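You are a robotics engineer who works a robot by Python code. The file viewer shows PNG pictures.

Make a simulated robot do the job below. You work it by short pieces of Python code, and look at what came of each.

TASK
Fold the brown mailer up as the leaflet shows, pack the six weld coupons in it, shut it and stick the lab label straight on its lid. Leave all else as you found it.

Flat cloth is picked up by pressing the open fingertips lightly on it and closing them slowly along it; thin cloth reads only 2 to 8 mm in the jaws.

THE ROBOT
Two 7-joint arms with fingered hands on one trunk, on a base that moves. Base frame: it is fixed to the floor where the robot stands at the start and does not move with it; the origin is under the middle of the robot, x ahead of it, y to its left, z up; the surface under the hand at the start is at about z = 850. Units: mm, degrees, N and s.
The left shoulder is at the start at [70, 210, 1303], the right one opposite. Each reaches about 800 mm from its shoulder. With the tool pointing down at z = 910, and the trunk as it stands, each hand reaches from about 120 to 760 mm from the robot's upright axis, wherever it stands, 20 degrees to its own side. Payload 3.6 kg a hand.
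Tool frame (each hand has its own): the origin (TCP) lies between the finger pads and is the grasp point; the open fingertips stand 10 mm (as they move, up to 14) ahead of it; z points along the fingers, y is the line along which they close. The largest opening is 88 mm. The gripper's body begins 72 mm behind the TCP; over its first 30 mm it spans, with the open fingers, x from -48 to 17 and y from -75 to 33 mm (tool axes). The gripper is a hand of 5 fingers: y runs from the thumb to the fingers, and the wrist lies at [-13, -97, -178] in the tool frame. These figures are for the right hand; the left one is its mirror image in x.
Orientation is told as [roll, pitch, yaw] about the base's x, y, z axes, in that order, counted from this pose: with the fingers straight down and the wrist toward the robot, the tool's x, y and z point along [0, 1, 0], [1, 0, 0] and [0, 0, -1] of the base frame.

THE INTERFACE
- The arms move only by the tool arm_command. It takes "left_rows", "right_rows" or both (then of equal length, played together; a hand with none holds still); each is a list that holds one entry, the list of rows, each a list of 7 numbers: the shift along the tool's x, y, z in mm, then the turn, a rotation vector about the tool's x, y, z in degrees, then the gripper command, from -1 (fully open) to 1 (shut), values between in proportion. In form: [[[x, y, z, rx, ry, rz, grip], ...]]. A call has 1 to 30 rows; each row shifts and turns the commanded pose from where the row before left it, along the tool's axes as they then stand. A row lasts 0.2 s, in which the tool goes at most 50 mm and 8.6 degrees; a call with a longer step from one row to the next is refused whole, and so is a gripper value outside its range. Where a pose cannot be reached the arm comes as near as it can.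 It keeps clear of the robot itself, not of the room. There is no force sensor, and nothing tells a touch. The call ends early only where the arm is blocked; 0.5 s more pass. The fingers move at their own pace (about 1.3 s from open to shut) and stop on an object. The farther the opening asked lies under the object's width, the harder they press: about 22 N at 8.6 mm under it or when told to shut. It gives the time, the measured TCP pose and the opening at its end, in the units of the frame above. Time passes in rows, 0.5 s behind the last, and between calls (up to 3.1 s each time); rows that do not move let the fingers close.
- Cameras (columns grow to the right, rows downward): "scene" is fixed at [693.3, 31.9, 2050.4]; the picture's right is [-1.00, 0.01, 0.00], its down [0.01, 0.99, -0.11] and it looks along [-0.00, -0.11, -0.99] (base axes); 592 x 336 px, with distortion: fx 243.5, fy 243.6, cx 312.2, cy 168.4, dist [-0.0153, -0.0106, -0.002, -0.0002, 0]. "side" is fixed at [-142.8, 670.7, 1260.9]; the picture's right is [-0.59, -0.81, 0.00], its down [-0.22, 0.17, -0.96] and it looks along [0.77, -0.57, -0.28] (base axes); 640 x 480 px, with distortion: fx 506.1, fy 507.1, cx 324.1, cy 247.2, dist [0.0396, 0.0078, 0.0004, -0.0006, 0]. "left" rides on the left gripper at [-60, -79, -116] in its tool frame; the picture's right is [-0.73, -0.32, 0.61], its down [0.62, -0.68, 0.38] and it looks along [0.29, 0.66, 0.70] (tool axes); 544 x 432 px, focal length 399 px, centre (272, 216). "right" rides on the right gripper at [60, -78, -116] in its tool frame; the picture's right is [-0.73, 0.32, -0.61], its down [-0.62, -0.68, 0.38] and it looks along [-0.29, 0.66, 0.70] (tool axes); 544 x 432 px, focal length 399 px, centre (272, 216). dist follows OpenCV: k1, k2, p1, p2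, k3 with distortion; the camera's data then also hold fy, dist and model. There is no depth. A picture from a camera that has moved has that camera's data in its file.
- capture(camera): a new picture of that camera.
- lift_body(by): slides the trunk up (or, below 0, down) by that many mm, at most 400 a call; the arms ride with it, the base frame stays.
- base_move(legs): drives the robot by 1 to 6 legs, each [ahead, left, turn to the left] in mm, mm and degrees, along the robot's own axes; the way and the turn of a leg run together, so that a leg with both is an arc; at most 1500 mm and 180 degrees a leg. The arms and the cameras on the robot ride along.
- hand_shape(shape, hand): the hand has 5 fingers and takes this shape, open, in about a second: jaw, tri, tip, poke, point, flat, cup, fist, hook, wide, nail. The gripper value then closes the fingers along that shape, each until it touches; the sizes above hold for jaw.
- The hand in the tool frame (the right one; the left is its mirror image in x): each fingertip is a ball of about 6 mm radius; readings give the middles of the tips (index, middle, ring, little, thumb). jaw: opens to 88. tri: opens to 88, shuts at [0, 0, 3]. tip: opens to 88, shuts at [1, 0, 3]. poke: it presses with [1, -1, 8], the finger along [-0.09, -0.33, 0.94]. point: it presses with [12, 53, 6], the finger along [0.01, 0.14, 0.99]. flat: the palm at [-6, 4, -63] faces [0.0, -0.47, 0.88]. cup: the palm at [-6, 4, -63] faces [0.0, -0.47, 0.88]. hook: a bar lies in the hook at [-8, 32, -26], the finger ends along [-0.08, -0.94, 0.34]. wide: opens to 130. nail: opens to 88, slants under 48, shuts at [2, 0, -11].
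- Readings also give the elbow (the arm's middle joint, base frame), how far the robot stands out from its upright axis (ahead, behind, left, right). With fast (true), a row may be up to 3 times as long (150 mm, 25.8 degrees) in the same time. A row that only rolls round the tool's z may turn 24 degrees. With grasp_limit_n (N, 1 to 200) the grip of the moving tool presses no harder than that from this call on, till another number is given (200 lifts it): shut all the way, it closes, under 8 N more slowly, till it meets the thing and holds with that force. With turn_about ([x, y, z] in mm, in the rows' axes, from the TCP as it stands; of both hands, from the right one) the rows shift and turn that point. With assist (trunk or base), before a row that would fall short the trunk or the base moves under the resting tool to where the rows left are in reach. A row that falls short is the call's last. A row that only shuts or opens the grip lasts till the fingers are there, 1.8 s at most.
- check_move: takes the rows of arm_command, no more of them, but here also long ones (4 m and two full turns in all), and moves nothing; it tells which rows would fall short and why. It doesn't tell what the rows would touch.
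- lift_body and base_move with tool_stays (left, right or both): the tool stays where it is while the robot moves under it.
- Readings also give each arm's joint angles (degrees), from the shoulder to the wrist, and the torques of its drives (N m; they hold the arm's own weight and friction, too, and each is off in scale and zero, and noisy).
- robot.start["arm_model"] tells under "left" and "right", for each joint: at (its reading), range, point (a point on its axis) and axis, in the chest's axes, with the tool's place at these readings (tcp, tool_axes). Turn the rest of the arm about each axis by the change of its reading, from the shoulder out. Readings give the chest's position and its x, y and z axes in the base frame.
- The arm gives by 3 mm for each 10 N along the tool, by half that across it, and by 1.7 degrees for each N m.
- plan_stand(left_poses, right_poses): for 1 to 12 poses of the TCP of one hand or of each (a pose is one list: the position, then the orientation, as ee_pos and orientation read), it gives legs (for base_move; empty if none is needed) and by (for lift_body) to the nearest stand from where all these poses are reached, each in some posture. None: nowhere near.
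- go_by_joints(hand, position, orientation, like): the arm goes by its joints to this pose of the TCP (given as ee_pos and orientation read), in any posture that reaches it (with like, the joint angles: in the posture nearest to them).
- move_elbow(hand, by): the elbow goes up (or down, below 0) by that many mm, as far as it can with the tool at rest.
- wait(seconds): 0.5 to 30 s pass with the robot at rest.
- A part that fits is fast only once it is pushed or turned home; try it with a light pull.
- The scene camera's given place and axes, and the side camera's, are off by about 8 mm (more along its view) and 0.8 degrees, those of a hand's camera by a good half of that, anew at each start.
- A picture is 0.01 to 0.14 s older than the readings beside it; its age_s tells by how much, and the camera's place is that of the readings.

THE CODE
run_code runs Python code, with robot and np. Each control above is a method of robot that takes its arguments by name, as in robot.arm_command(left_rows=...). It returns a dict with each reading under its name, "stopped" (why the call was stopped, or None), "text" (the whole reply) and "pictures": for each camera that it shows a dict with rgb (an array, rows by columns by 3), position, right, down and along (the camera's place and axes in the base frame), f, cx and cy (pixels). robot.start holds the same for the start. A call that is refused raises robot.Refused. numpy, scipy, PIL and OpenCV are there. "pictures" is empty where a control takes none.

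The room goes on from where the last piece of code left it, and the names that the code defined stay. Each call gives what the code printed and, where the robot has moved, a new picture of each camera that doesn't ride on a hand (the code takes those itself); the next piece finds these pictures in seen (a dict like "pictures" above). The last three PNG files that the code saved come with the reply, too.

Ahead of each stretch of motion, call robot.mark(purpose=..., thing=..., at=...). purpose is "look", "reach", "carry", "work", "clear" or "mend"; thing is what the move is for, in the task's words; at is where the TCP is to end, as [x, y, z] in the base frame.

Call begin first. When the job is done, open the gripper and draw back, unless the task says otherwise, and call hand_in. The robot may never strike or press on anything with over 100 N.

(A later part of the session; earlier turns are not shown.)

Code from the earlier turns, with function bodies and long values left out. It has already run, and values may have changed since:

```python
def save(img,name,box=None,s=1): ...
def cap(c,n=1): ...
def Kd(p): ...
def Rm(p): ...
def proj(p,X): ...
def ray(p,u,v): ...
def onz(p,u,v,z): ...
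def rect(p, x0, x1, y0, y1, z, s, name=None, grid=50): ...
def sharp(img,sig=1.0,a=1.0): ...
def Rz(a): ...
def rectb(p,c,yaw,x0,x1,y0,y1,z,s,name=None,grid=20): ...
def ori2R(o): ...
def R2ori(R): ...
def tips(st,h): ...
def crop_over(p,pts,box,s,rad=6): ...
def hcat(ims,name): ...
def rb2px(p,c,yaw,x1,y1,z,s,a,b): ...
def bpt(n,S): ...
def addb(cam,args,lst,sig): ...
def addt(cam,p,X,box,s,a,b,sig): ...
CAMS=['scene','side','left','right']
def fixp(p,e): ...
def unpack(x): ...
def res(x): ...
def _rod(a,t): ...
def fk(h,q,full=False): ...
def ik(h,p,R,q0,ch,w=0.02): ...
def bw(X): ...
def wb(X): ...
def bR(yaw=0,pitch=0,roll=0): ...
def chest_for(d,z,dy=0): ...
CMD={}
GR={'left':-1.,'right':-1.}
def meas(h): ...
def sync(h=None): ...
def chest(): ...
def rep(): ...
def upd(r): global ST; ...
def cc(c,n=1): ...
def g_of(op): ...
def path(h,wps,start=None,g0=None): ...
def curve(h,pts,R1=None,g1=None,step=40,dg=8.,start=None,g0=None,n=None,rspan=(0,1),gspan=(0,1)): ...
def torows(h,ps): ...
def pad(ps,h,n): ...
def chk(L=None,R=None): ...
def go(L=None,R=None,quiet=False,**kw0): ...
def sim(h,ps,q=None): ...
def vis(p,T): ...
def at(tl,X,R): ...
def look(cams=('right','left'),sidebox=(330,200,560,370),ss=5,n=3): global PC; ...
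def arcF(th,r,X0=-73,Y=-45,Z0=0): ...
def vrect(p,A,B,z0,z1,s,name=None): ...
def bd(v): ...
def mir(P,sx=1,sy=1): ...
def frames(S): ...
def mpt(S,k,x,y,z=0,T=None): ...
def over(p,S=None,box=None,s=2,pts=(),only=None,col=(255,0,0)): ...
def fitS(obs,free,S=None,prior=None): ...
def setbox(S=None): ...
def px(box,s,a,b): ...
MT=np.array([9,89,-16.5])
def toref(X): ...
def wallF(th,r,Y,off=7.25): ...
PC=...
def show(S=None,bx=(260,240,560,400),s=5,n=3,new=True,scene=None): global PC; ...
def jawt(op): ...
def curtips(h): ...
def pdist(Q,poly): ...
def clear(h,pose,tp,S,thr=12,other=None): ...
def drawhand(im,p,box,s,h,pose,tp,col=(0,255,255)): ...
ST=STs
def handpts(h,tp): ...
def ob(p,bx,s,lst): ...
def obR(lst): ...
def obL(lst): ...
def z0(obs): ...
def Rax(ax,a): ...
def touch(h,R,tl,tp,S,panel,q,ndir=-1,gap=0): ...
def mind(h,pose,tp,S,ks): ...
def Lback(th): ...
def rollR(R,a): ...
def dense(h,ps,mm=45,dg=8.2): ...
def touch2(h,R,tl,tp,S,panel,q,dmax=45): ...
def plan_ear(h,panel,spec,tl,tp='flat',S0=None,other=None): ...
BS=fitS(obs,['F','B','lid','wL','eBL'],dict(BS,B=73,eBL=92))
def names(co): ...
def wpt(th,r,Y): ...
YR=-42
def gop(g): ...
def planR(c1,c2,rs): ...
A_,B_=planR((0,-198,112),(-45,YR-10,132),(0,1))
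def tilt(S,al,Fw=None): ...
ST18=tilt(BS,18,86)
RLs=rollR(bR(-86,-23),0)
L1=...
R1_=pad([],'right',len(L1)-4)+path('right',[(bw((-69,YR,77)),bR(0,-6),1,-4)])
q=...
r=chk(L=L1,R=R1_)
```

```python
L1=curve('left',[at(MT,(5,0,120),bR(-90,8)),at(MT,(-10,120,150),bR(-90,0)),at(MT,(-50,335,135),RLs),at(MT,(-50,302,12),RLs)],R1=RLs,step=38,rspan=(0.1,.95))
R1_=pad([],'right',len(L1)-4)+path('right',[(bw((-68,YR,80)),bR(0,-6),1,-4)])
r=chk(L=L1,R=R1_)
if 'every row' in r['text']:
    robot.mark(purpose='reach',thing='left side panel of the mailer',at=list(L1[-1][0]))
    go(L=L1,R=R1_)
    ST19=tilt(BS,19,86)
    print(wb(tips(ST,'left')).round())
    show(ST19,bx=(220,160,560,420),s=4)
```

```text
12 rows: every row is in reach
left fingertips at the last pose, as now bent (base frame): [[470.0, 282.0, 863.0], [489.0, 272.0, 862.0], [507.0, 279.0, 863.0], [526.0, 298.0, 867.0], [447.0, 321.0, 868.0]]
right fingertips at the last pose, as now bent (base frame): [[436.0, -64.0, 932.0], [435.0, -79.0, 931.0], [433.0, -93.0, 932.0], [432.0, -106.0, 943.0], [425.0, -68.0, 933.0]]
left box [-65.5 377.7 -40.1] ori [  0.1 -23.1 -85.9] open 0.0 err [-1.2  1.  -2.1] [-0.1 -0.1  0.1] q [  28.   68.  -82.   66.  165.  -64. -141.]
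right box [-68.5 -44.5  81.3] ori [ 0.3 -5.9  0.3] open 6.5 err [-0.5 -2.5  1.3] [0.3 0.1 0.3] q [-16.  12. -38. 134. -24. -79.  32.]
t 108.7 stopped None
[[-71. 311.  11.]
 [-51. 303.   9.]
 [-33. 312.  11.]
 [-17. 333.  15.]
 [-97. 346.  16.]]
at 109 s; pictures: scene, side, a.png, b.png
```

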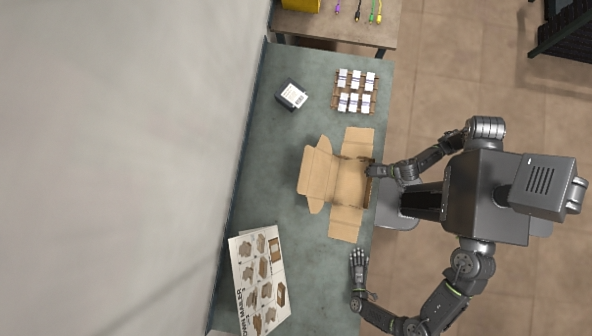

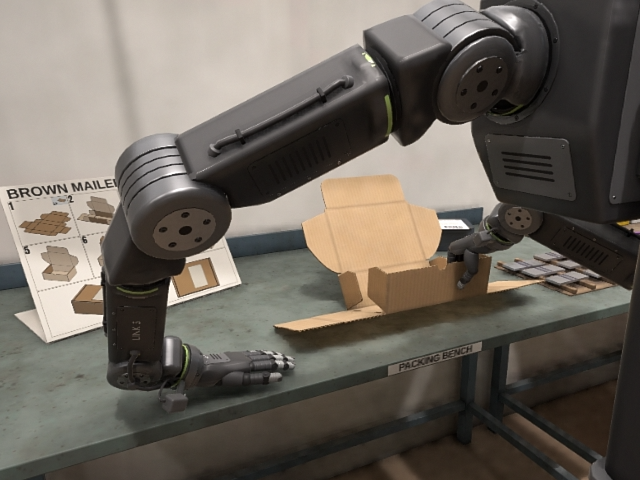

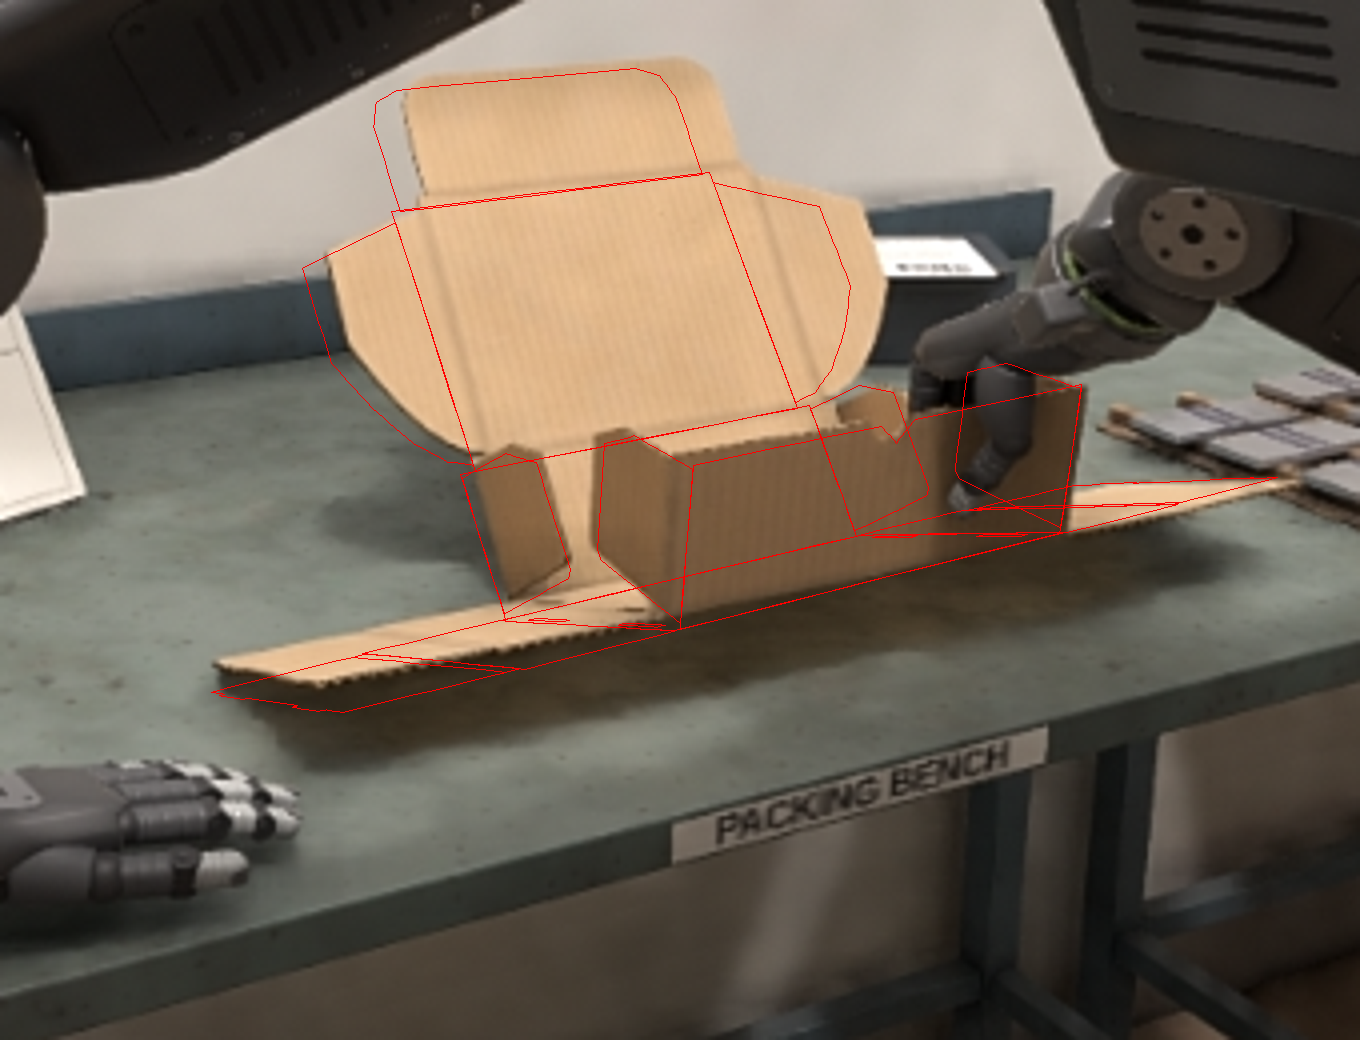

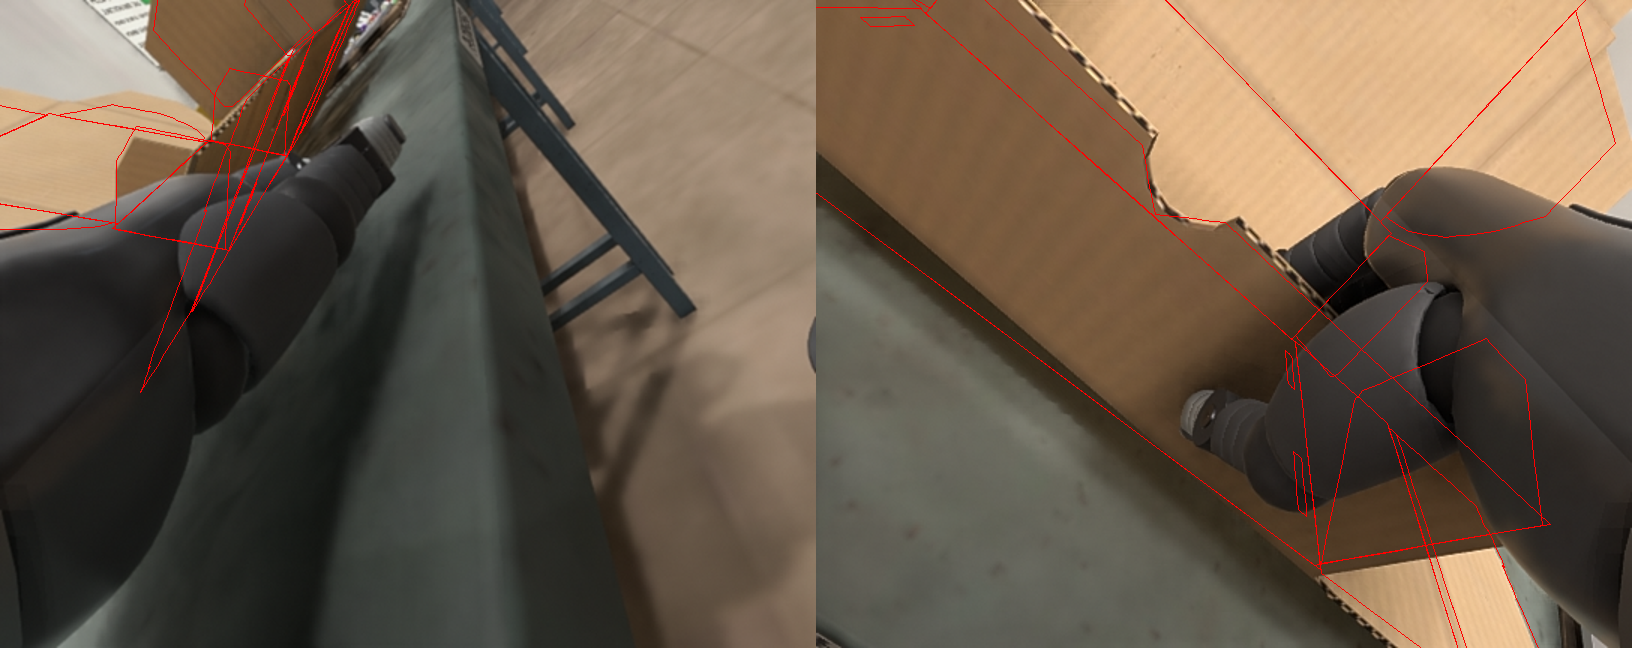

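```python
def plan_side(h,spec,tl,tp='flat',S0=None,other=None):
    q=np.array(ST[h+'_joint angles']); out=[]; sg=1 if h=='left' else -1; s_='L' if h=='left' else 'R'
    for ph,th,ya,pi,X,y in spec:
        R=bR(-ya*sg,pi); S=dict(S0 or BS); S['o'+s_]=ph; S['s'+s_]=th/2; S['i'+s_]=th/2
        p,lb,d,Q=touch2(h,R,tl,tp,S,'i'+s_,(X,y*sg))
        q,e,mg=ik(h,p,R,q,chest(),.1); out.append((p,R,GR[h]))
        print(ph,th,lb,d,Q.round(),wb(p+R@tl),q.round(),round(e,1),clear(h,(p,R),tp,S,7,other))
    return out
hold=(bw((-75.5,YR,26.5)),bR(0,-2))
L2=path('left',[(at(MT,(-48,250,13),RLs),RLs,-1,-3)])
spec=[(12,0,86,-23,-46,250),(22,0,86,-25,-42,250),(33,0,87,-28,-37,250),(44,0,88,-31,-31,251),(55,0,88,-34,-25,253),(66,0,89,-37,-19,256),(76,0,90,-40,-14,259),(84,0,90,-43,-10,261)]
D_=plan_side('left',spec,MT,other=(hold,'shut'))
Lall=pad(L2,'left',6)+path('left',[(p,R,g,45,8.2) for p,R,g in D_],start=L2[-1][:2])
Rall=pad([],'right',3)+path('right',[(bw((-73,YR,40)),bR(0,-3),1,-3),(hold[0],hold[1],1,-2)])
r=chk(L=Lall,R=Rall)
```

```text
12 0 ring1 13.5 [-31. 284.  -8.] [-46.  249.9  15.5] [  25.   67.  -77.   76.  160.  -54. -134.] 0.1 iL:ring1 -0,ring2 0,index1 1
22 0 middle2 8.0 [-43. 250.  -7.] [-42.  243.4  43.3] [  23.   70.  -72.   81.  158.  -55. -131.] 0.1 iL:middle2 -0,ring1 0,ring2 0
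33 0 middle2 8.0 [-38. 251.  -7.] [-37.  233.1  66.4] [  21.   70.  -67.   82.  157.  -57. -128.] 0.1 iL:middle2 -0,index2 5,ring2 5
44 0 middle2 7.5 [-32. 252.  -7.] [-31.  218.9  88.2] [  19.   69.  -62.   84.  155.  -59. -125.] 0.1 iL:middle2 -0,ring2 6,index2 6
55 0 middle2 7.5 [-26. 254.  -7.] [-25.  201.6 107.5] [  17.   68.  -58.   87.  154.  -59. -123.] 0.1 iL:middle2 -0
66 0 middle2 7.0 [-20. 257.  -7.] [-19.  180.5 124.5] [  16.   65.  -54.   88.  153.  -59. -119.] 0.0 iL:middle2 -0
76 0 middle2 7.0 [-15. 260.  -7.] [-14.  158.9 136.4] [  16.   62.  -51.   88.  151.  -60. -117.] 0.0 iL:middle2 -0
84 0 middle2 6.5 [-11. 262.  -7.] [-10.  139.4 142.8] [  14.   58.  -48.   88.  149.  -60. -115.] 0.0 iL:middle2 -0,ring2 7
14 rows: every row is in reach
left fingertips at the last pose, as now bent (base frame): [[491.0, 117.0, 991.0], [509.0, 106.0, 993.0], [528.0, 111.0, 991.0], [549.0, 130.0, 988.0], [472.0, 157.0, 982.0]]
right fingertips at the last pose, as now bent (base frame): [[429.0, -62.0, 877.0], [426.0, -78.0, 877.0], [425.0, -92.0, 878.0], [422.0, -105.0, 890.0], [419.0, -66.0, 880.0]]
at 109 s; pictures: scene, side
```

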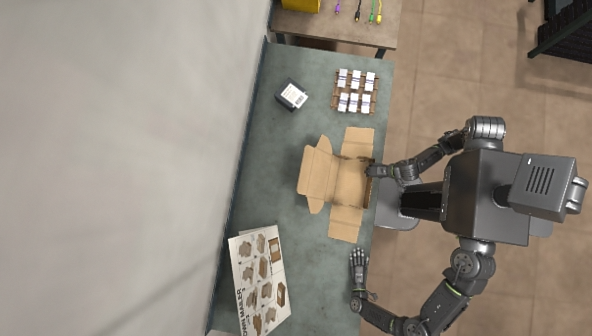

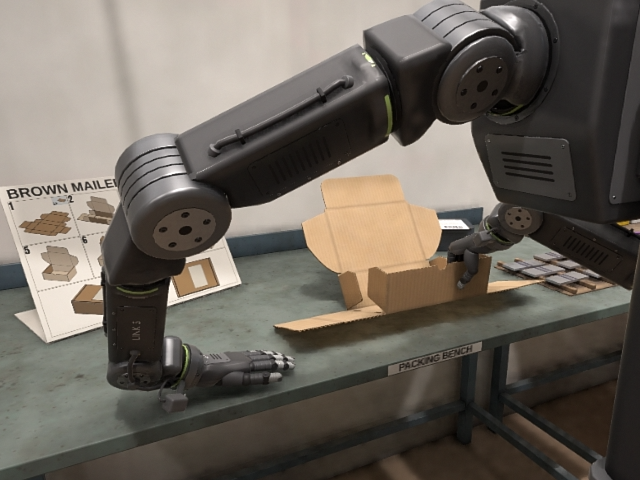

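```python
robot.mark(purpose='work',thing='left side wall of the mailer',at=list(Lall[7][0]))
go(L=Lall[:8],R=Rall[:8])
print(wb(tips(ST,'left')).round()); print(wb(tips(ST,'right')).round())
S2=dict(BS); S2['oL']=22
show(S2,bx=(220,160,560,420),s=4)
```

```text
left box [-54.6 317.3  -9. ] ori [  0.1 -24.9 -85.8] open 0.0 err [1.6 1.  0.3] [ 0.1 -0.1  0.2] q [  14.   68.  -59.   80.  152.  -56. -127.]
right box [-75.8 -44.   30. ] ori [ 0.3 -2.2  0.1] open 6.3 err [-0.3 -2.   3.5] [ 0.3 -0.2  0.1] q [-17.  12. -37. 126. -23. -73.  35.]
t 110.8 stopped None
[[-60. 252.  44.]
 [-40. 245.  43.]
 [-22. 253.  44.]
 [ -5. 276.  45.]
 [-86. 288.  48.]]
[[-70. -36.  28.]
 [-70. -53.  29.]
 [-71. -67.  30.]
 [-71. -80.  40.]
 [-79. -40.  30.]]
at 111 s; pictures: scene, side, a.png, b.png
```

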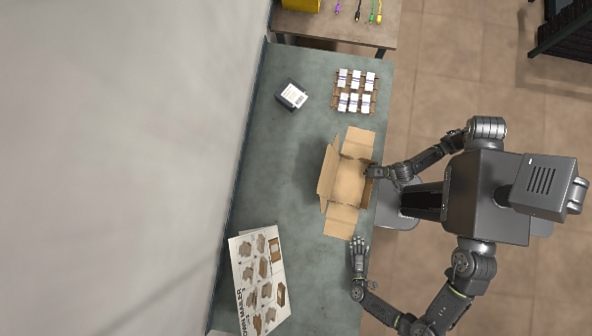

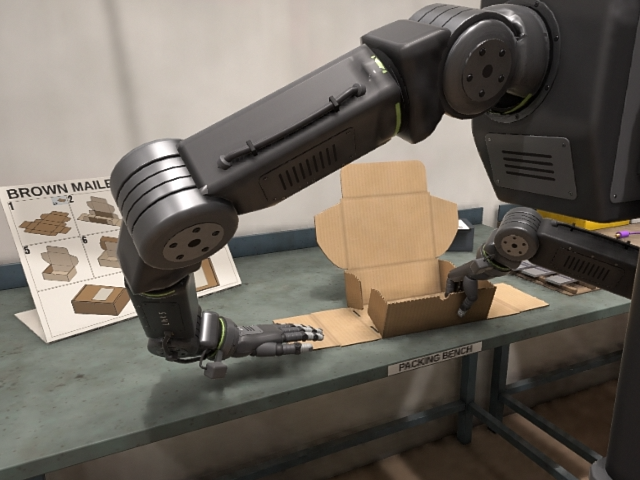

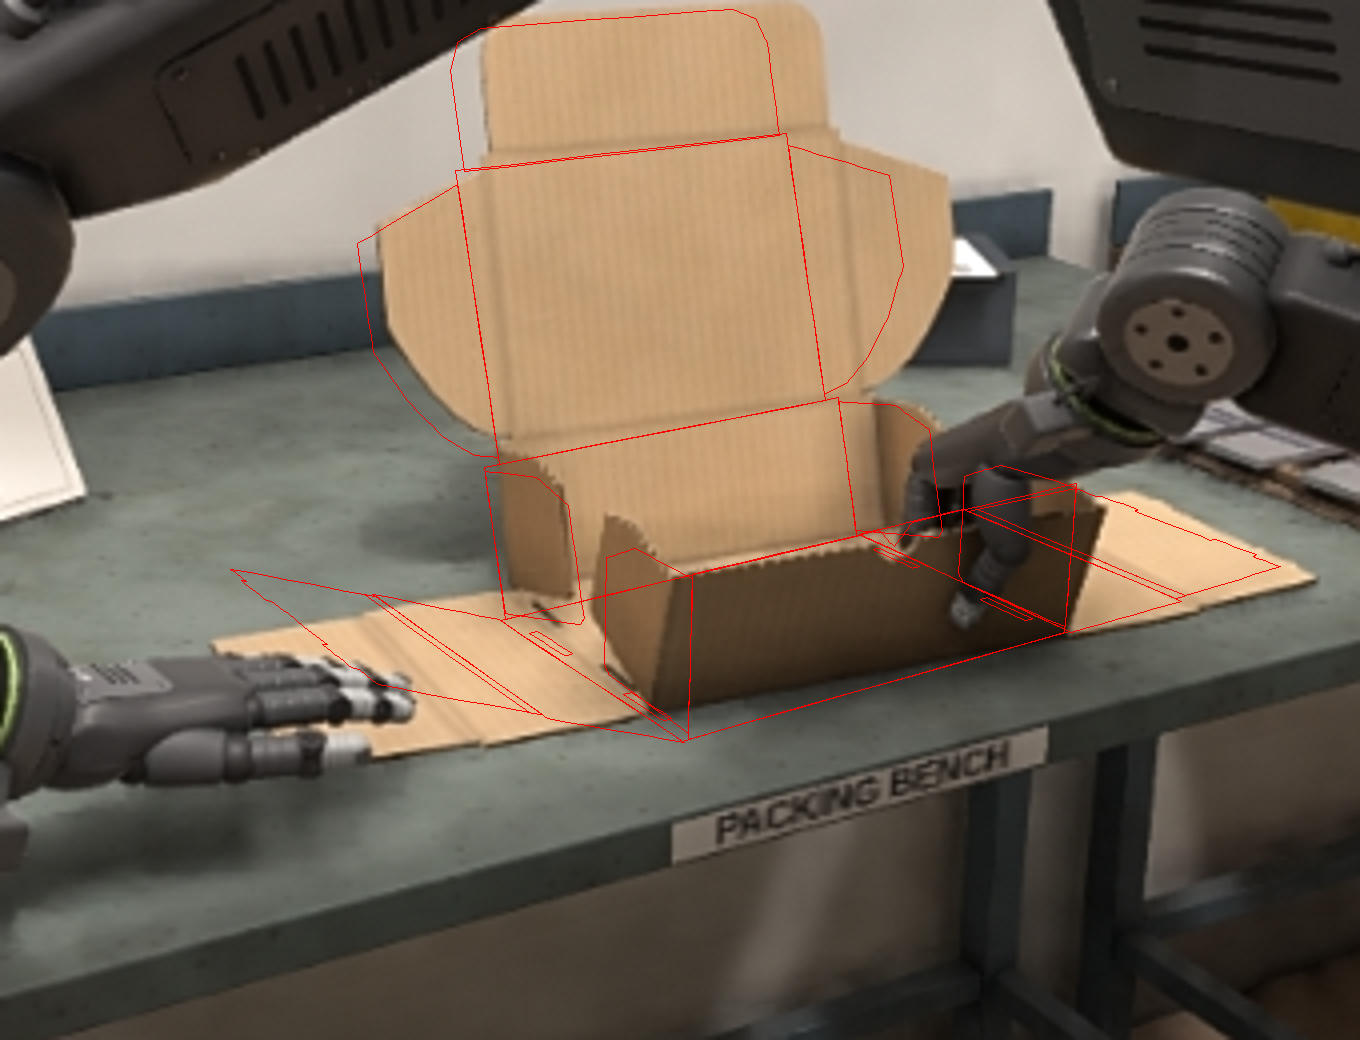

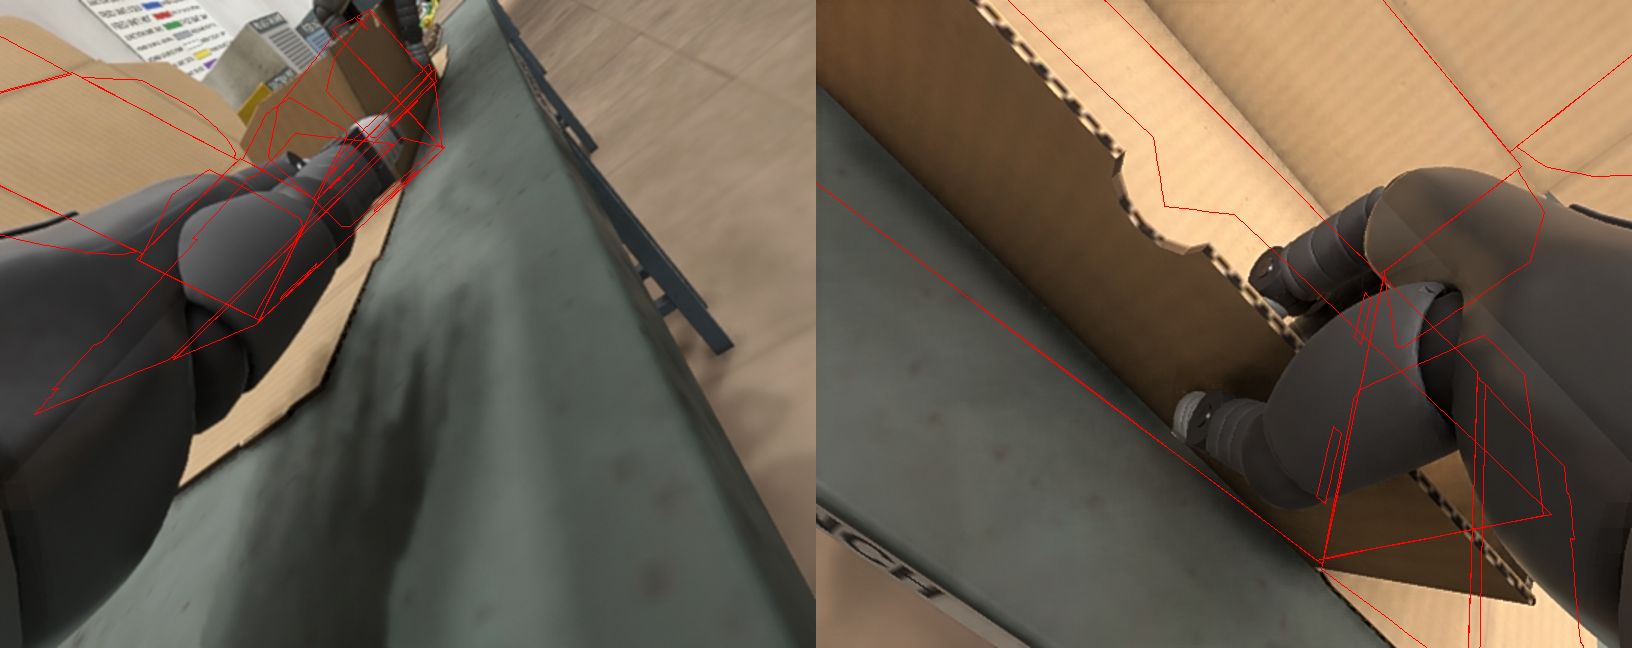

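```python
bx=(220,160,560,420)
o=z0(ob(PC['side'],bx,4,[('base',(-75.5,115),655,710),('F',(-153,115),668,578),('F',(-153,-115),1105,507),('base',(-75.5,-115),1068,632),('iR',(-70.6,-278.5),1317,577),('oL',(-77,196),483,745),('iL',(70.6,278.5),213,643),('B',(153,115),498,448),('lid',(301,106),482,168),('lid',(301,-106),838,130),('wL',(271.5,175.3),378,228),('wR',(271.5,-175.3),950,178)])+obR([('F',(-153,10),1117,155),('F',(-153,-10),1205,248),('F',(-153,-115),1533,602)]))
S2=dict(BS); S2['oL']=0
S2=fitS(o,['x','y','yaw','F','B','oL','lid','z','rx','ry'],S2)
S3=dict(BS); S3=fitS(o,['x','y','yaw','F','B','oL','lid'],S3)
show(S3,bx=(220,160,560,420),s=4,new=False,scene=(270,80,420,260))
```

```text
{'x': np.float64(-17.8), 'y': np.float64(-36.6), 'yaw': np.float64(-4.5), 'F': np.float64(72.4), 'B': np.float64(77.6), 'oL': np.float64(1.3), 'lid': np.float64(-1.5), 'z': np.float64(-1.7), 'rx': np.float64(-0.3), 'ry': np.float64(0.7)} res [-1.5  0.7  2.2  0.   0.7 -0.4 -0.8  0.2  0.1  0.8  0.9 -0.6 -0.2  0.3  0.3  0.2  1.  -1.4 -0.2  0.5 -0.2  0.5 -0.6 -0.7  1.2  0.9 -5.2 -4.8  0.2  0.2]
{'x': np.float64(-18.7), 'y': np.float64(-35.3), 'yaw': np.float64(-4.0), 'F': np.float64(73.2), 'B': np.float64(86.5), 'oL': np.float64(0.4), 'lid': np.float64(-16.6)} res [-1.3  0.5  2.7 -0.4  0.7 -0.4 -1.   0.2 -0.7  1.   1.2 -0.3 -0.6  0.2  2.6 -0.1  0.9 -1.8 -0.6  0.6  0.2 -0.8 -0.5 -0.7  0.8  0.7 -4.9 -4.5  0.5  0.3]
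at 111 s; pictures: a.png, b.png, c.png
```

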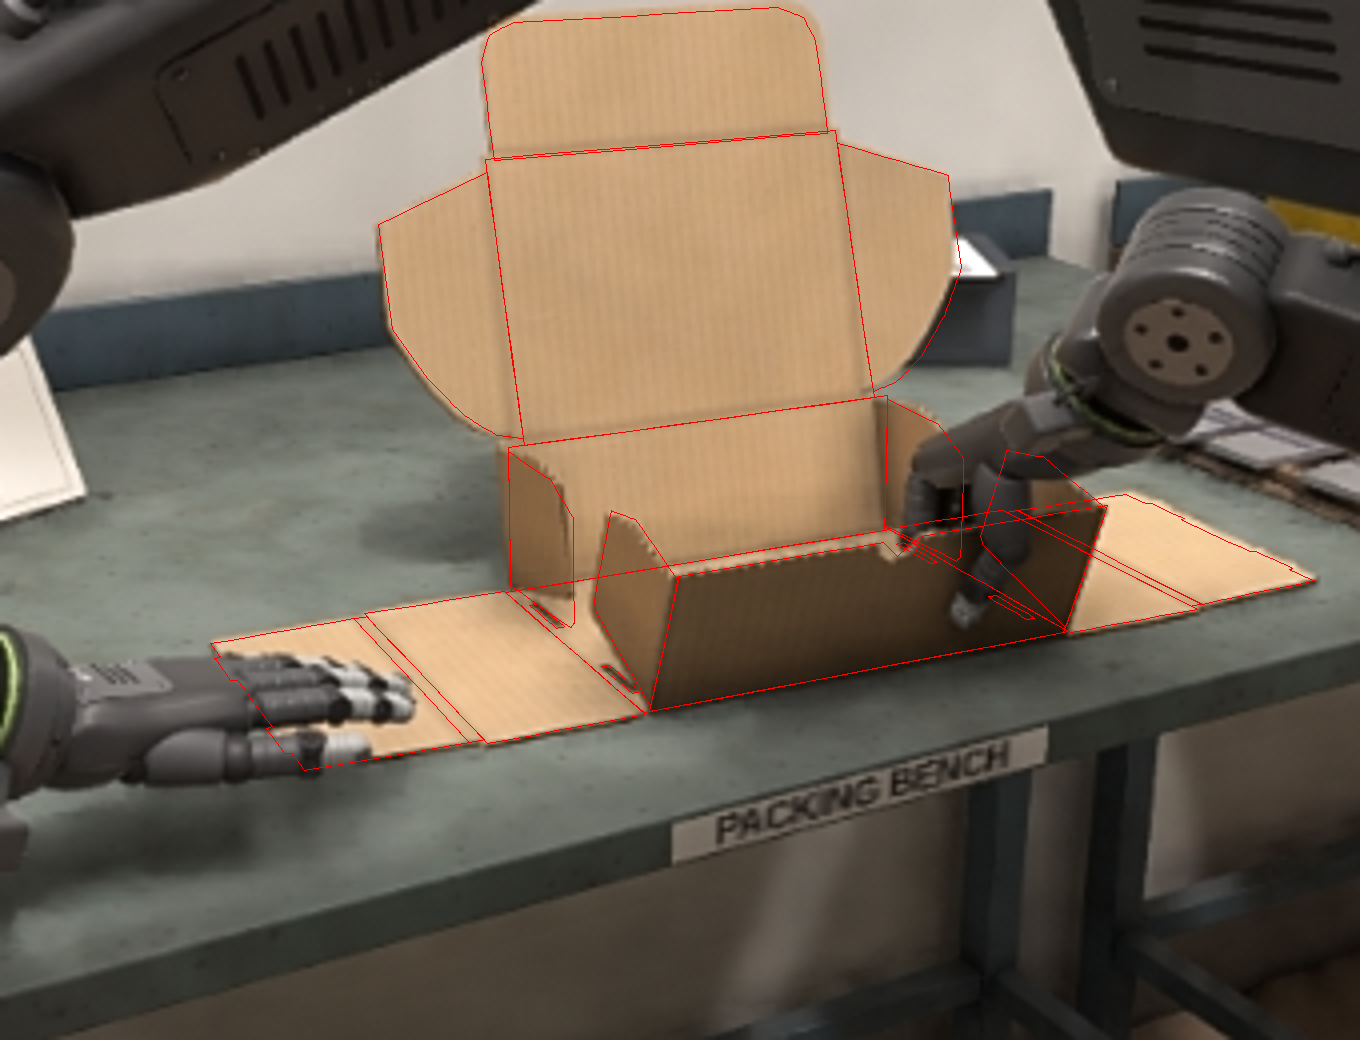

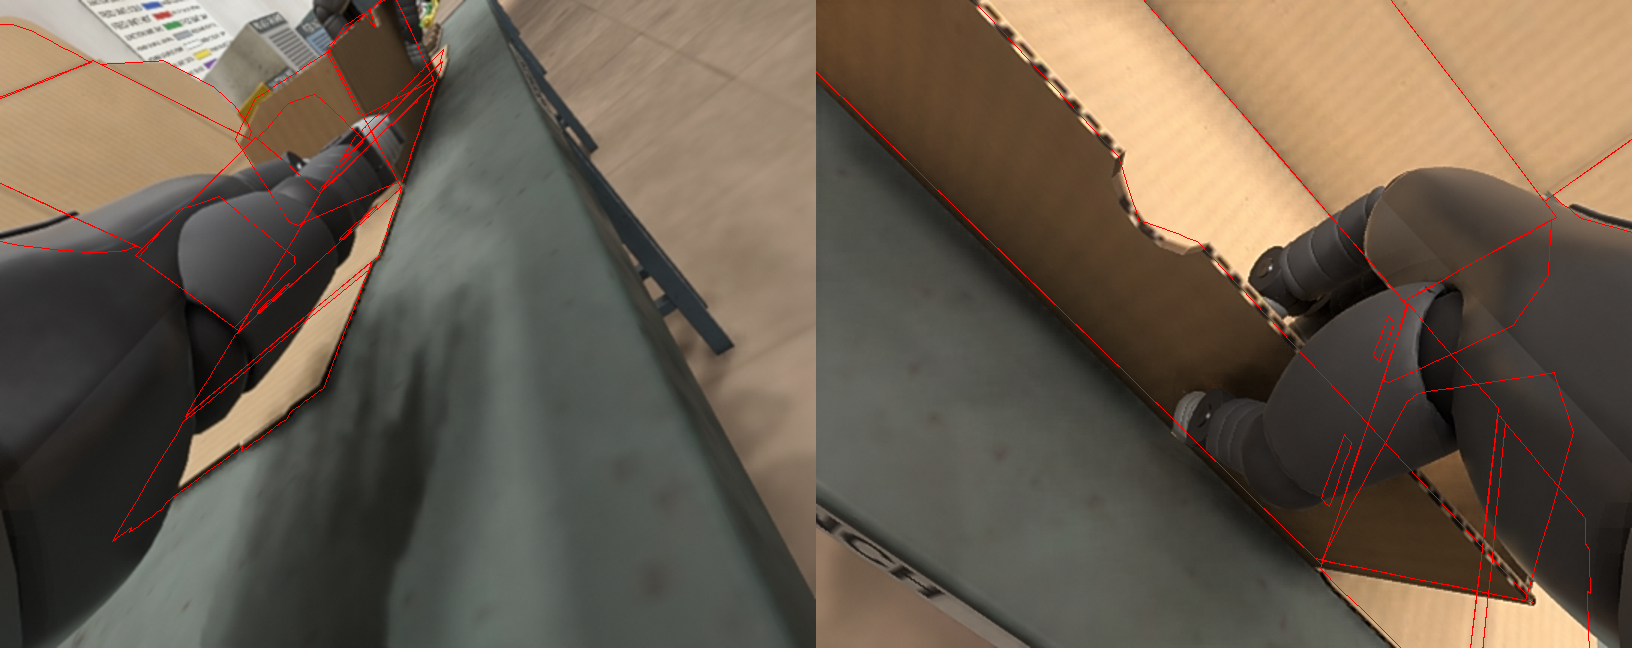

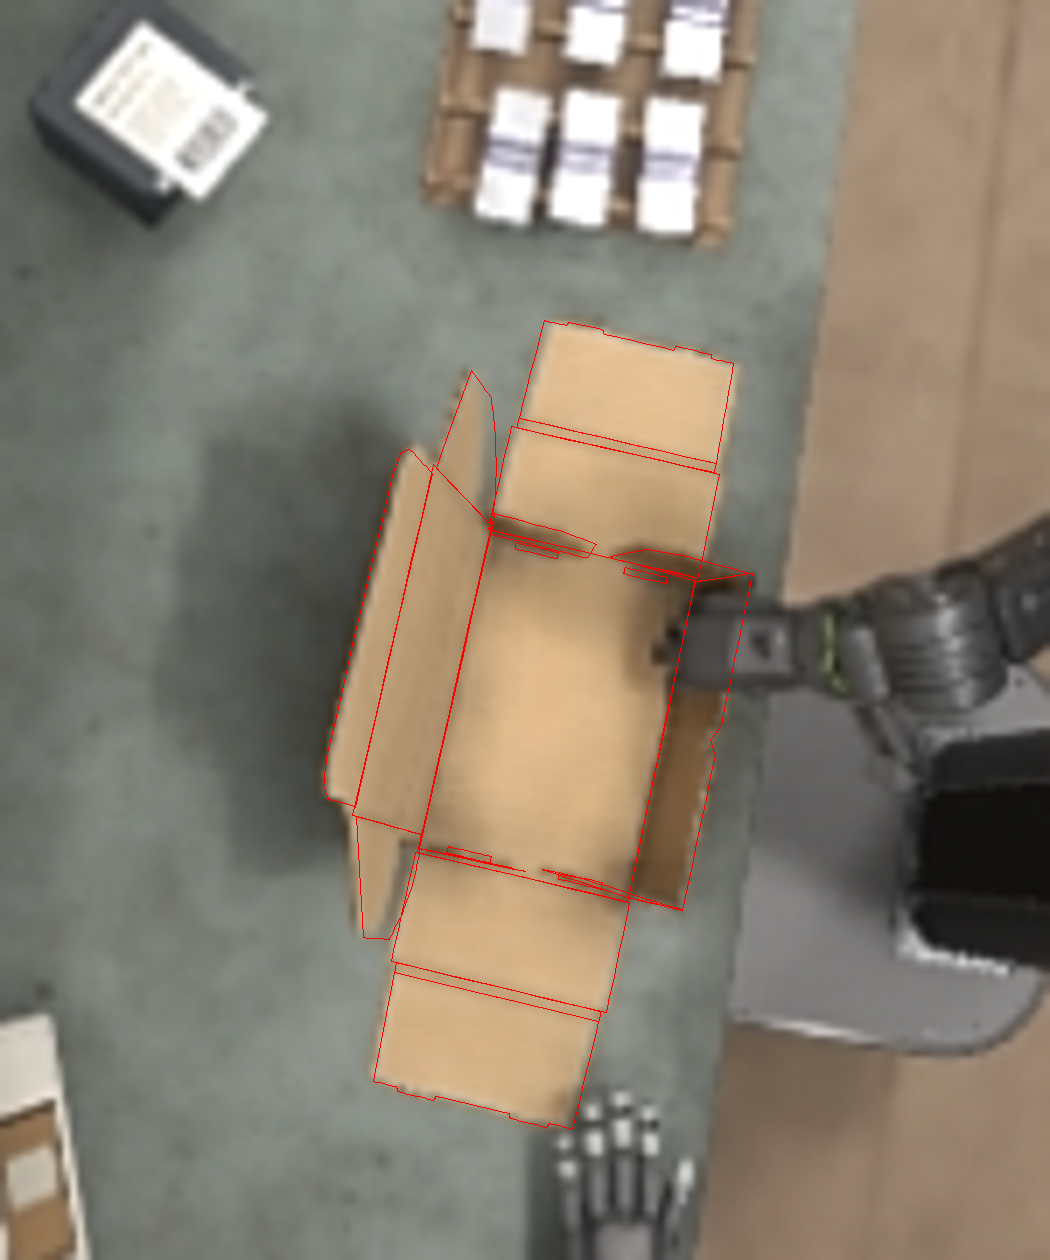

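```python
BS.update({k:S3[k] for k in ['x','y','yaw','F']}); BS['B']=75; BS['lid']=-1; BS['oL']=0.5; setbox()
rep(); print(wb(tips(ST,'right')).round())
print(clear('right',meas('right'),curtips('right'),BS,12))
pr=wb(meas('right')[0]); cp,cR=chest()
for dz in (0,40,80):
    ch=(cp+np.array([0,0,dz]),cR); print('trunk',dz)
    for lab,X,o in [('lift',pr+[8,0,55],(4,-6,0)),('lift r4',pr+[8,0,55],(4,-6,4)),('p5',pr+[5,0,0],(0,5,0)),('p14',pr+[9,0,0],(0,14,0))]:
        q=np.array(ST['right_joint angles'])
        for w in(.3,.1,.02): q,e,mg=ik('right',bw(X),bR(*o),q,ch,w)
        print('   R',lab,q.round(),round(e,1),round(mg))
    for ya in (-72,-80):
        R=bR(ya,-23); q=np.array(ST['left_joint angles'])
        for w in(.3,.1,.02): q,e,mg=ik('left',at(MT,(-10,298,11),R),R,q,ch,w)
        print('   L',ya,q.round(),round(e,1),round(mg))
```

```text
left box [-111.9  315.6   -9. ] ori [  0.1 -24.9 -78.2] open 0.0 err [1.4 1.2 0.3] [ 0.1 -0.1  0.2] q [  14.   68.  -59.   80.  152.  -56. -127.]
right box [-85.2 -45.2  30. ] ori [ 0.3 -2.2  7.7] open 6.3 err [-0.  -2.   3.5] [ 0.3 -0.2  0.1] q [-17.  12. -37. 126. -23. -73.  35.]
t 110.8 stopped None
[[-80. -36.  28.]
 [-79. -53.  29.]
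 [-77. -68.  30.]
 [-76. -80.  40.]
 [-89. -42.  30.]]
F:index2 -4,thumb2 -2,middle2 -2
trunk 0
   R lift [-25.  -6. -29. 133. -31. -71.  18.] 0.1 10
   R lift r4 [-25.  -3. -28. 134. -25. -70.  20.] 0.1 10
   R p5 [-22.  -9. -24. 123. -28. -75.  19.] 0.1 6
   R p14 [-20. -23. -15. 120. -29. -81.   5.] 0.4 0
   L -72 [  19.   52.  -44.   52.  136.  -70. -121.] 0.1 11
   L -80 [  32.   48.  -61.   38.  141.  -79. -128.] 0.3 2
trunk 40
   R lift [-24.   0. -30. 127. -30. -66.  26.] 0.1 15
   R lift r4 [-24.   4. -30. 128. -25. -65.  29.] 0.1 16
   R p5 [-20.  -3. -26. 116. -26. -70.  27.] 0.1 11
   R p14 [-17. -11. -20. 114. -23. -79.  17.] 0.2 2
   L -72 [  25.   43.  -48.   33.  136.  -76. -129.] 0.2 5
   L -80 [  39.   39.  -86.   20.  161.  -81. -139.] 8.0 0
trunk 80
   R lift [-22.   5. -32. 120. -31. -61.  35.] 0.0 20
   R lift r4 [-22.   9. -32. 120. -26. -60.  38.] 0.0 21
   R p5 [-18.   2. -29. 109. -25. -65.  36.] 0.0 16
   R p14 [-15.  -4. -23. 106. -19. -74.  26.] 0.1 7
   L -72 [  30.   33.  -44.   12.  130.  -80. -139.] 12.5 1
   L -80 [  34.   33.  -55.   12.  133.  -81. -141.] 26.0 0
at 111 s; pictures: none, as the robot has not moved
```

```python
SO=dict(BS); SO.update(x=-33.95,y=-25.8,yaw=3.56); setbox(SO)
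RLs=bR(-84,-23)
L1=curve('left',[at(MT,(-38,310,52),RLs),at(MT,(-12,303,13),RLs)],R1=RLs,n=5)
R1_=pad([],'right',2)+path('right',[(bw((-69,YR,82)),bR(0,-5,3),1,-4)])
r=chk(L=L1,R=R1_)
if 'every row' in r['text']:
    robot.mark(purpose='mend',thing='left side panel of the mailer',at=list(L1[-1][0]))
    go(L=L1,R=R1_)
    SO['F']=80; ST19=tilt(SO,19,80)
    print(wb(tips(ST,'left')).round())
    show(ST19,bx=(220,160,560,420),s=4,scene=(270,80,420,260))
```

```text
6 rows: every row is in reach
left fingertips at the last pose, as now bent (base frame): [[507.0, 278.0, 864.0], [526.0, 268.0, 863.0], [544.0, 276.0, 864.0], [564.0, 296.0, 866.0], [484.0, 316.0, 869.0]]
right fingertips at the last pose, as now bent (base frame): [[435.0, -62.0, 933.0], [432.0, -79.0, 933.0], [430.0, -93.0, 933.0], [428.0, -105.0, 943.0], [424.0, -66.0, 934.0]]
left box [-28.1 375.9 -36. ] ori [ -0.1 -23.2 -83.8] open 0.0 err [ 0.7 -1.2  1. ] [-0.2  0.1  0.1] q [  15.   60.  -53.   59.  146.  -69. -128.]
right box [-69.7 -45.8  84.3] ori [ 3.  -4.9  0.1] open 5.2 err [-0.7 -3.8  2.3] [-0.   0.1  0.1] q [-16.  11. -36. 135. -21. -78.  32.]
t 112.7 stopped None
[[-31. 309.  15.]
 [-11. 302.  13.]
 [  7. 312.  15.]
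 [ 23. 334.  16.]
 [-59. 344.  20.]]
at 113 s; pictures: scene, side, a.png, b.png, c.png
```

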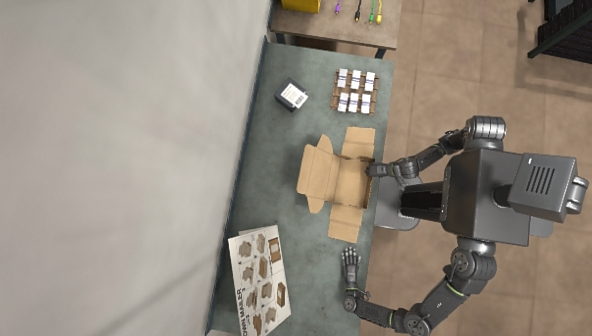

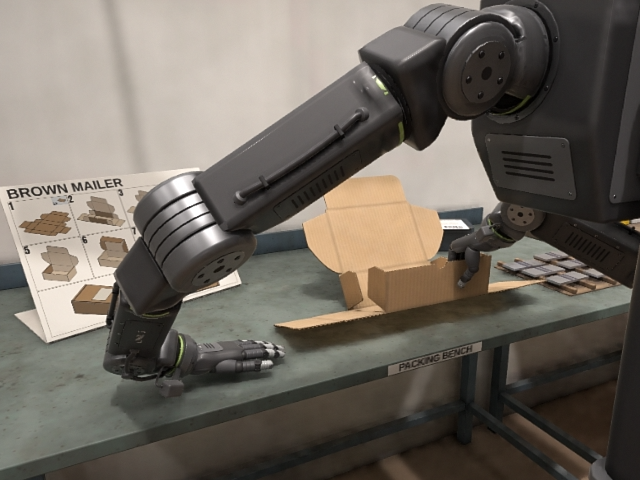

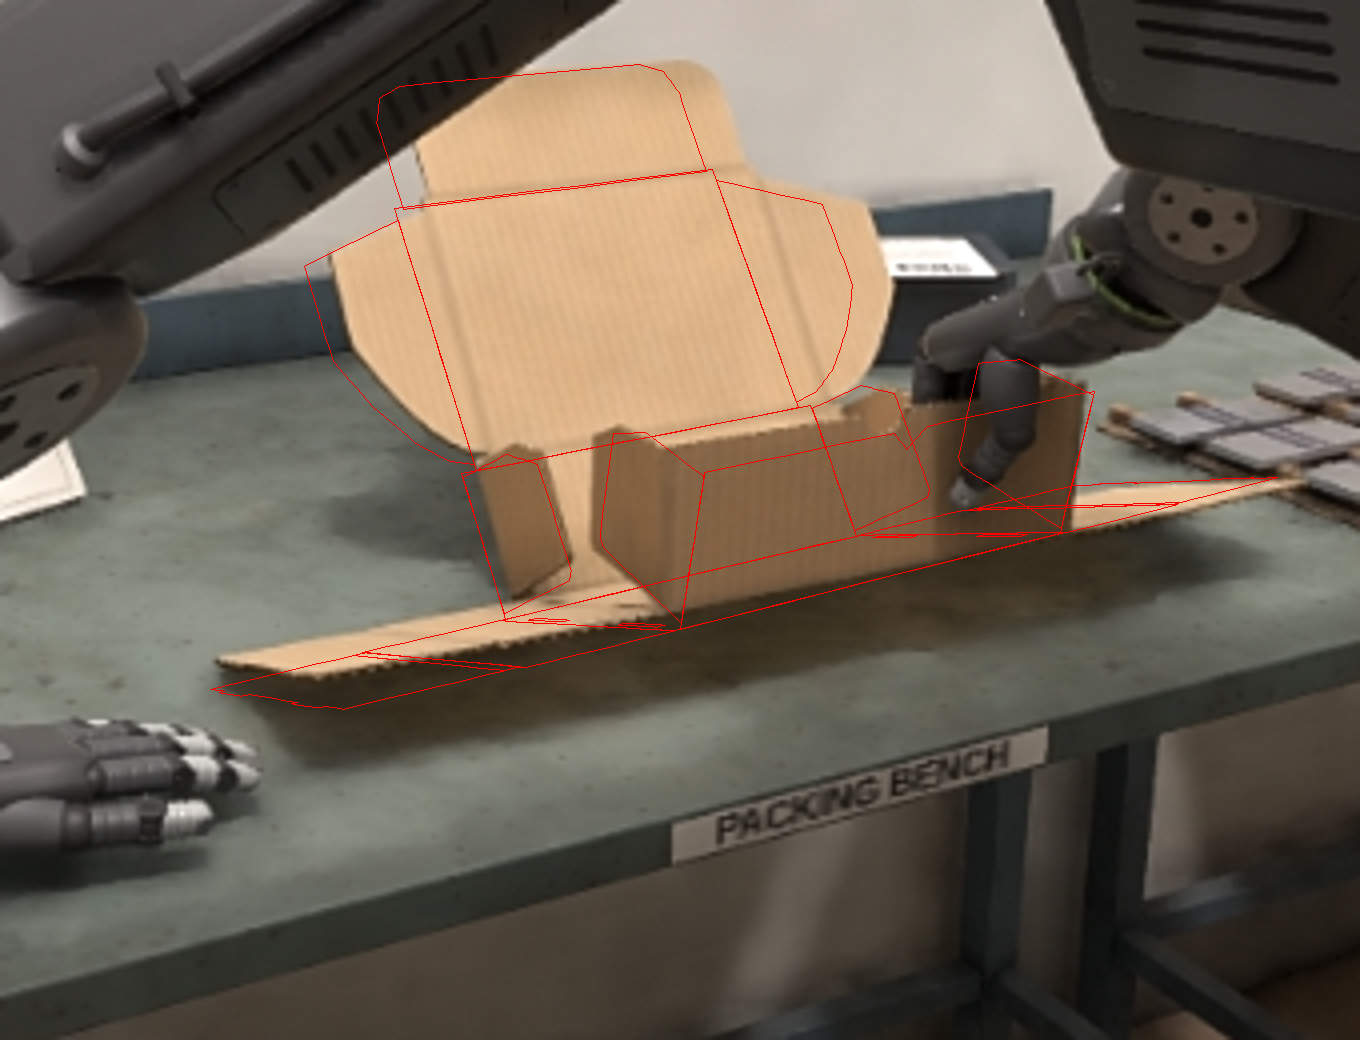

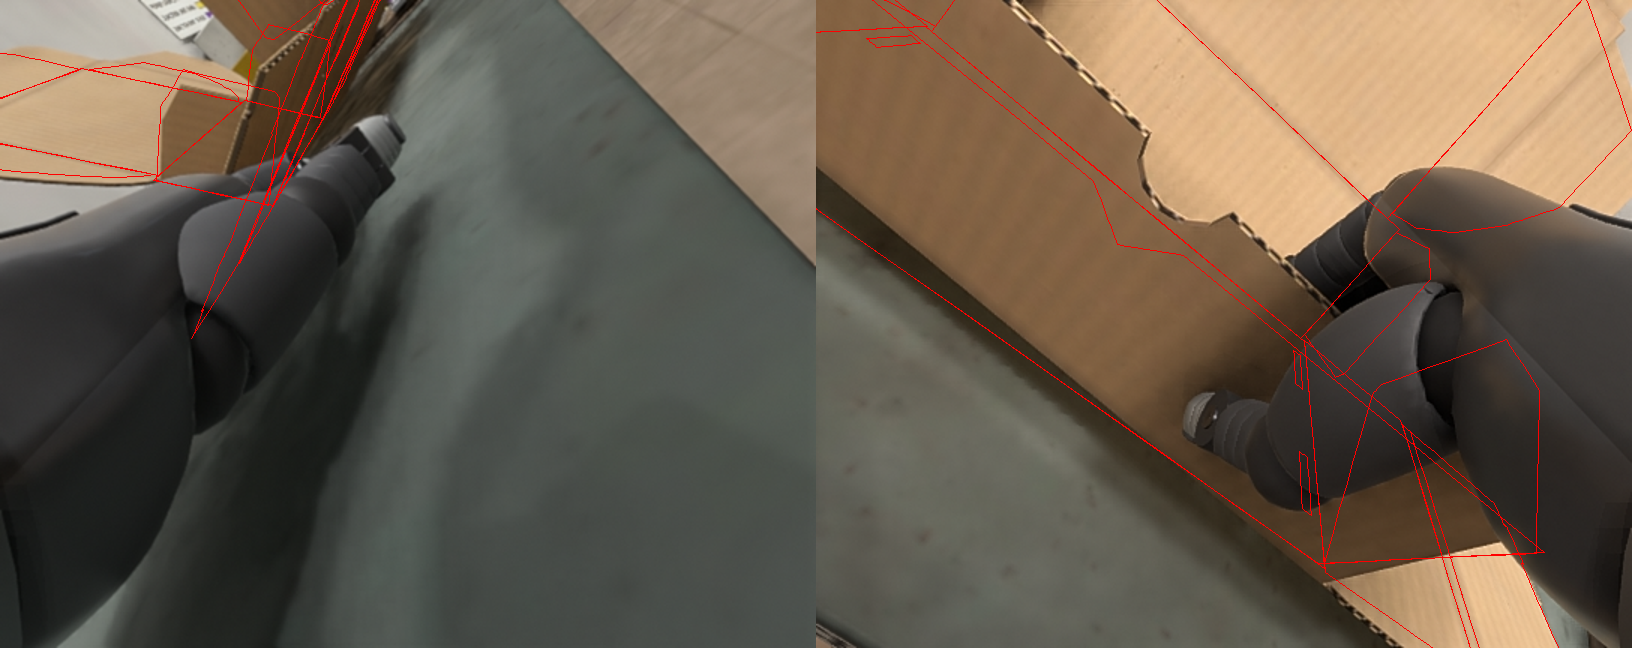

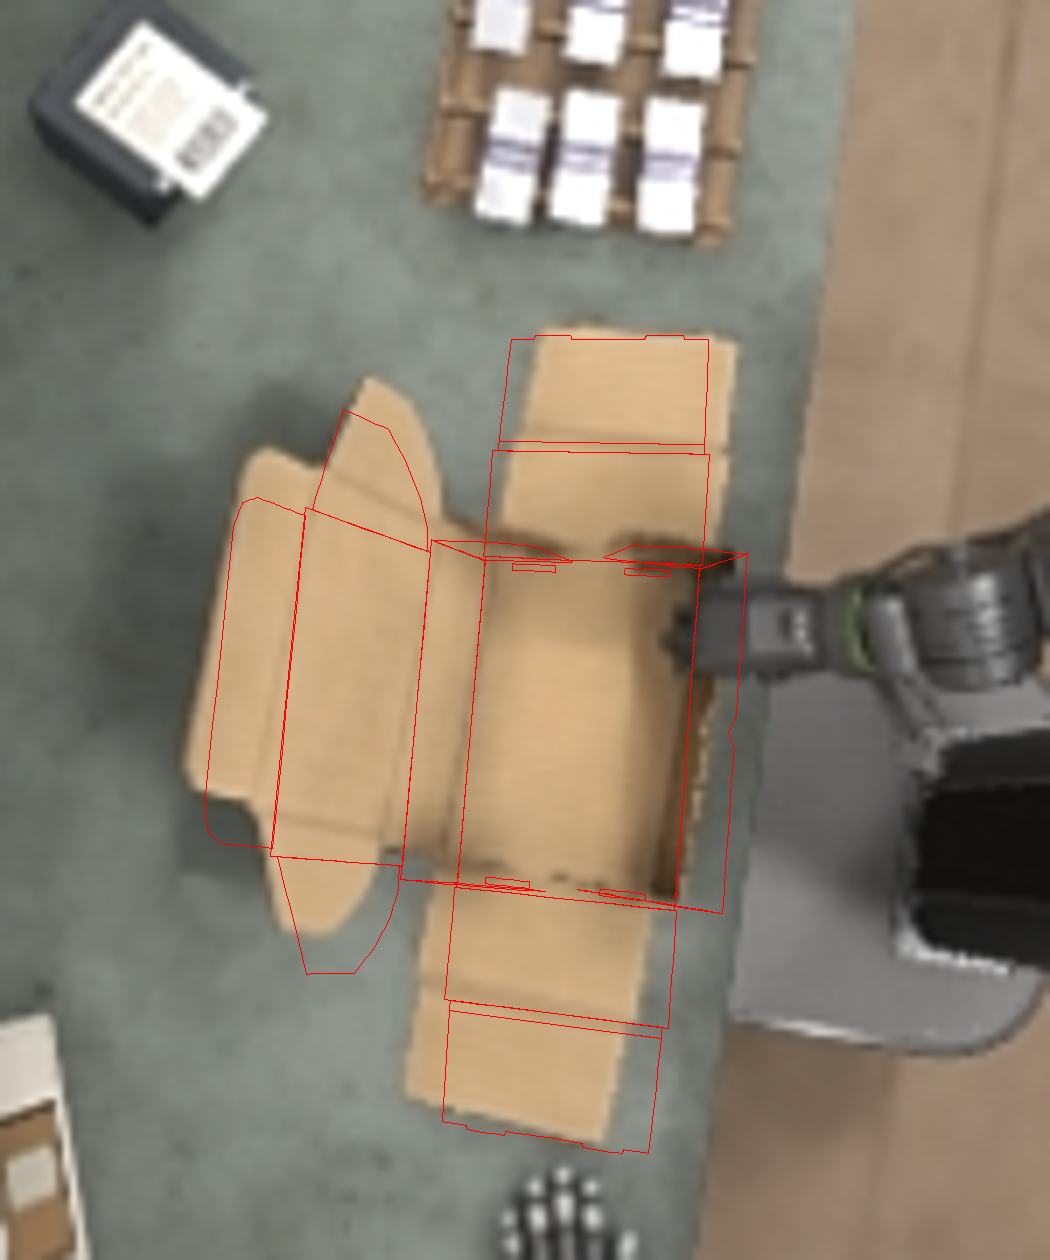

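```python
bs=(270,80,420,260)
o=z0(ob(PC['side'],bx,4,[('base',(-75.5,115),668,612),('F',(-153,115),661,447),('F',(-153,-115),1084,382),('base',(-75.5,-115),1072,530),('iR',(-70.6,-278.5),1303,481),('iL',(-70.6,278.5),313,677),('iL',(70.6,278.5),217,660),('B',(153,115),478,460),('wL',(271.5,175.3),330,254),('wR',(271.5,-175.3),868,203)])+obR([('F',(-153,10),1148,134),('F',(-153,-10),1233,215)])
 +ob(PC['scene'],bs,7,[('iL',(70.6,278.5),405,1096),('iL',(-70.6,278.5),604,1143),('iR',(-70.6,-278.5),738,343),('iR',(70.6,-278.5),538,328),('wR',(271.5,-175.3),368,376),('wL',(271.5,175.3),281,931)]))
STl=fitS(o,['x','y','yaw','F','B','z','rx','ry'],ST19)
for k,q in [('iL',(-70.6,278.5)),('iL',(0,278.5)),('iL',(70.6,278.5)),('iR',(70.6,-278.5)),('base',(-75.5,115)),('base',(-75.5,-115))]: print(k,q,wb(mpt(STl,k,*q)))
show(STl,bx=bx,s=4,new=False,scene=bs)
```

```text
{'x': np.float64(-24.4), 'y': np.float64(-33.7), 'yaw': np.float64(-1.3), 'F': np.float64(67.2), 'B': np.float64(76.6), 'z': np.float64(25.7), 'rx': np.float64(-0.1), 'ry': np.float64(20.1)} res [-0.9 -0.3  3.2  0.1  1.1 -0.4 -0.5  0.1  1.7  0.3  1.4 -0.5 -0.3  0.2  0.3  0.2 -0.  -0.2 -0.4 -0.2  1.   0.9 -4.1 -3.6 -0.1 -0.1  0.3  0.1 -0.4 -0.7  0.1
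 -0.4 -0.1 -0.1  0.2  0.2]
iL (-70.6, 278.5) [-33.  274.6  52.3]
iL (0, 278.5) [ 33.1 269.   28. ]
iL (70.6, 278.5) [ 99.2 263.4   3.8]
iR (70.6, -278.5) [  51.6 -291.6    2.9]
base (-75.5, 115) [-51.9 112.1  52.8]
base (-75.5, -115) [ -71.3 -117.    53. ]
at 113 s; pictures: a.png, b.png, c.png
```

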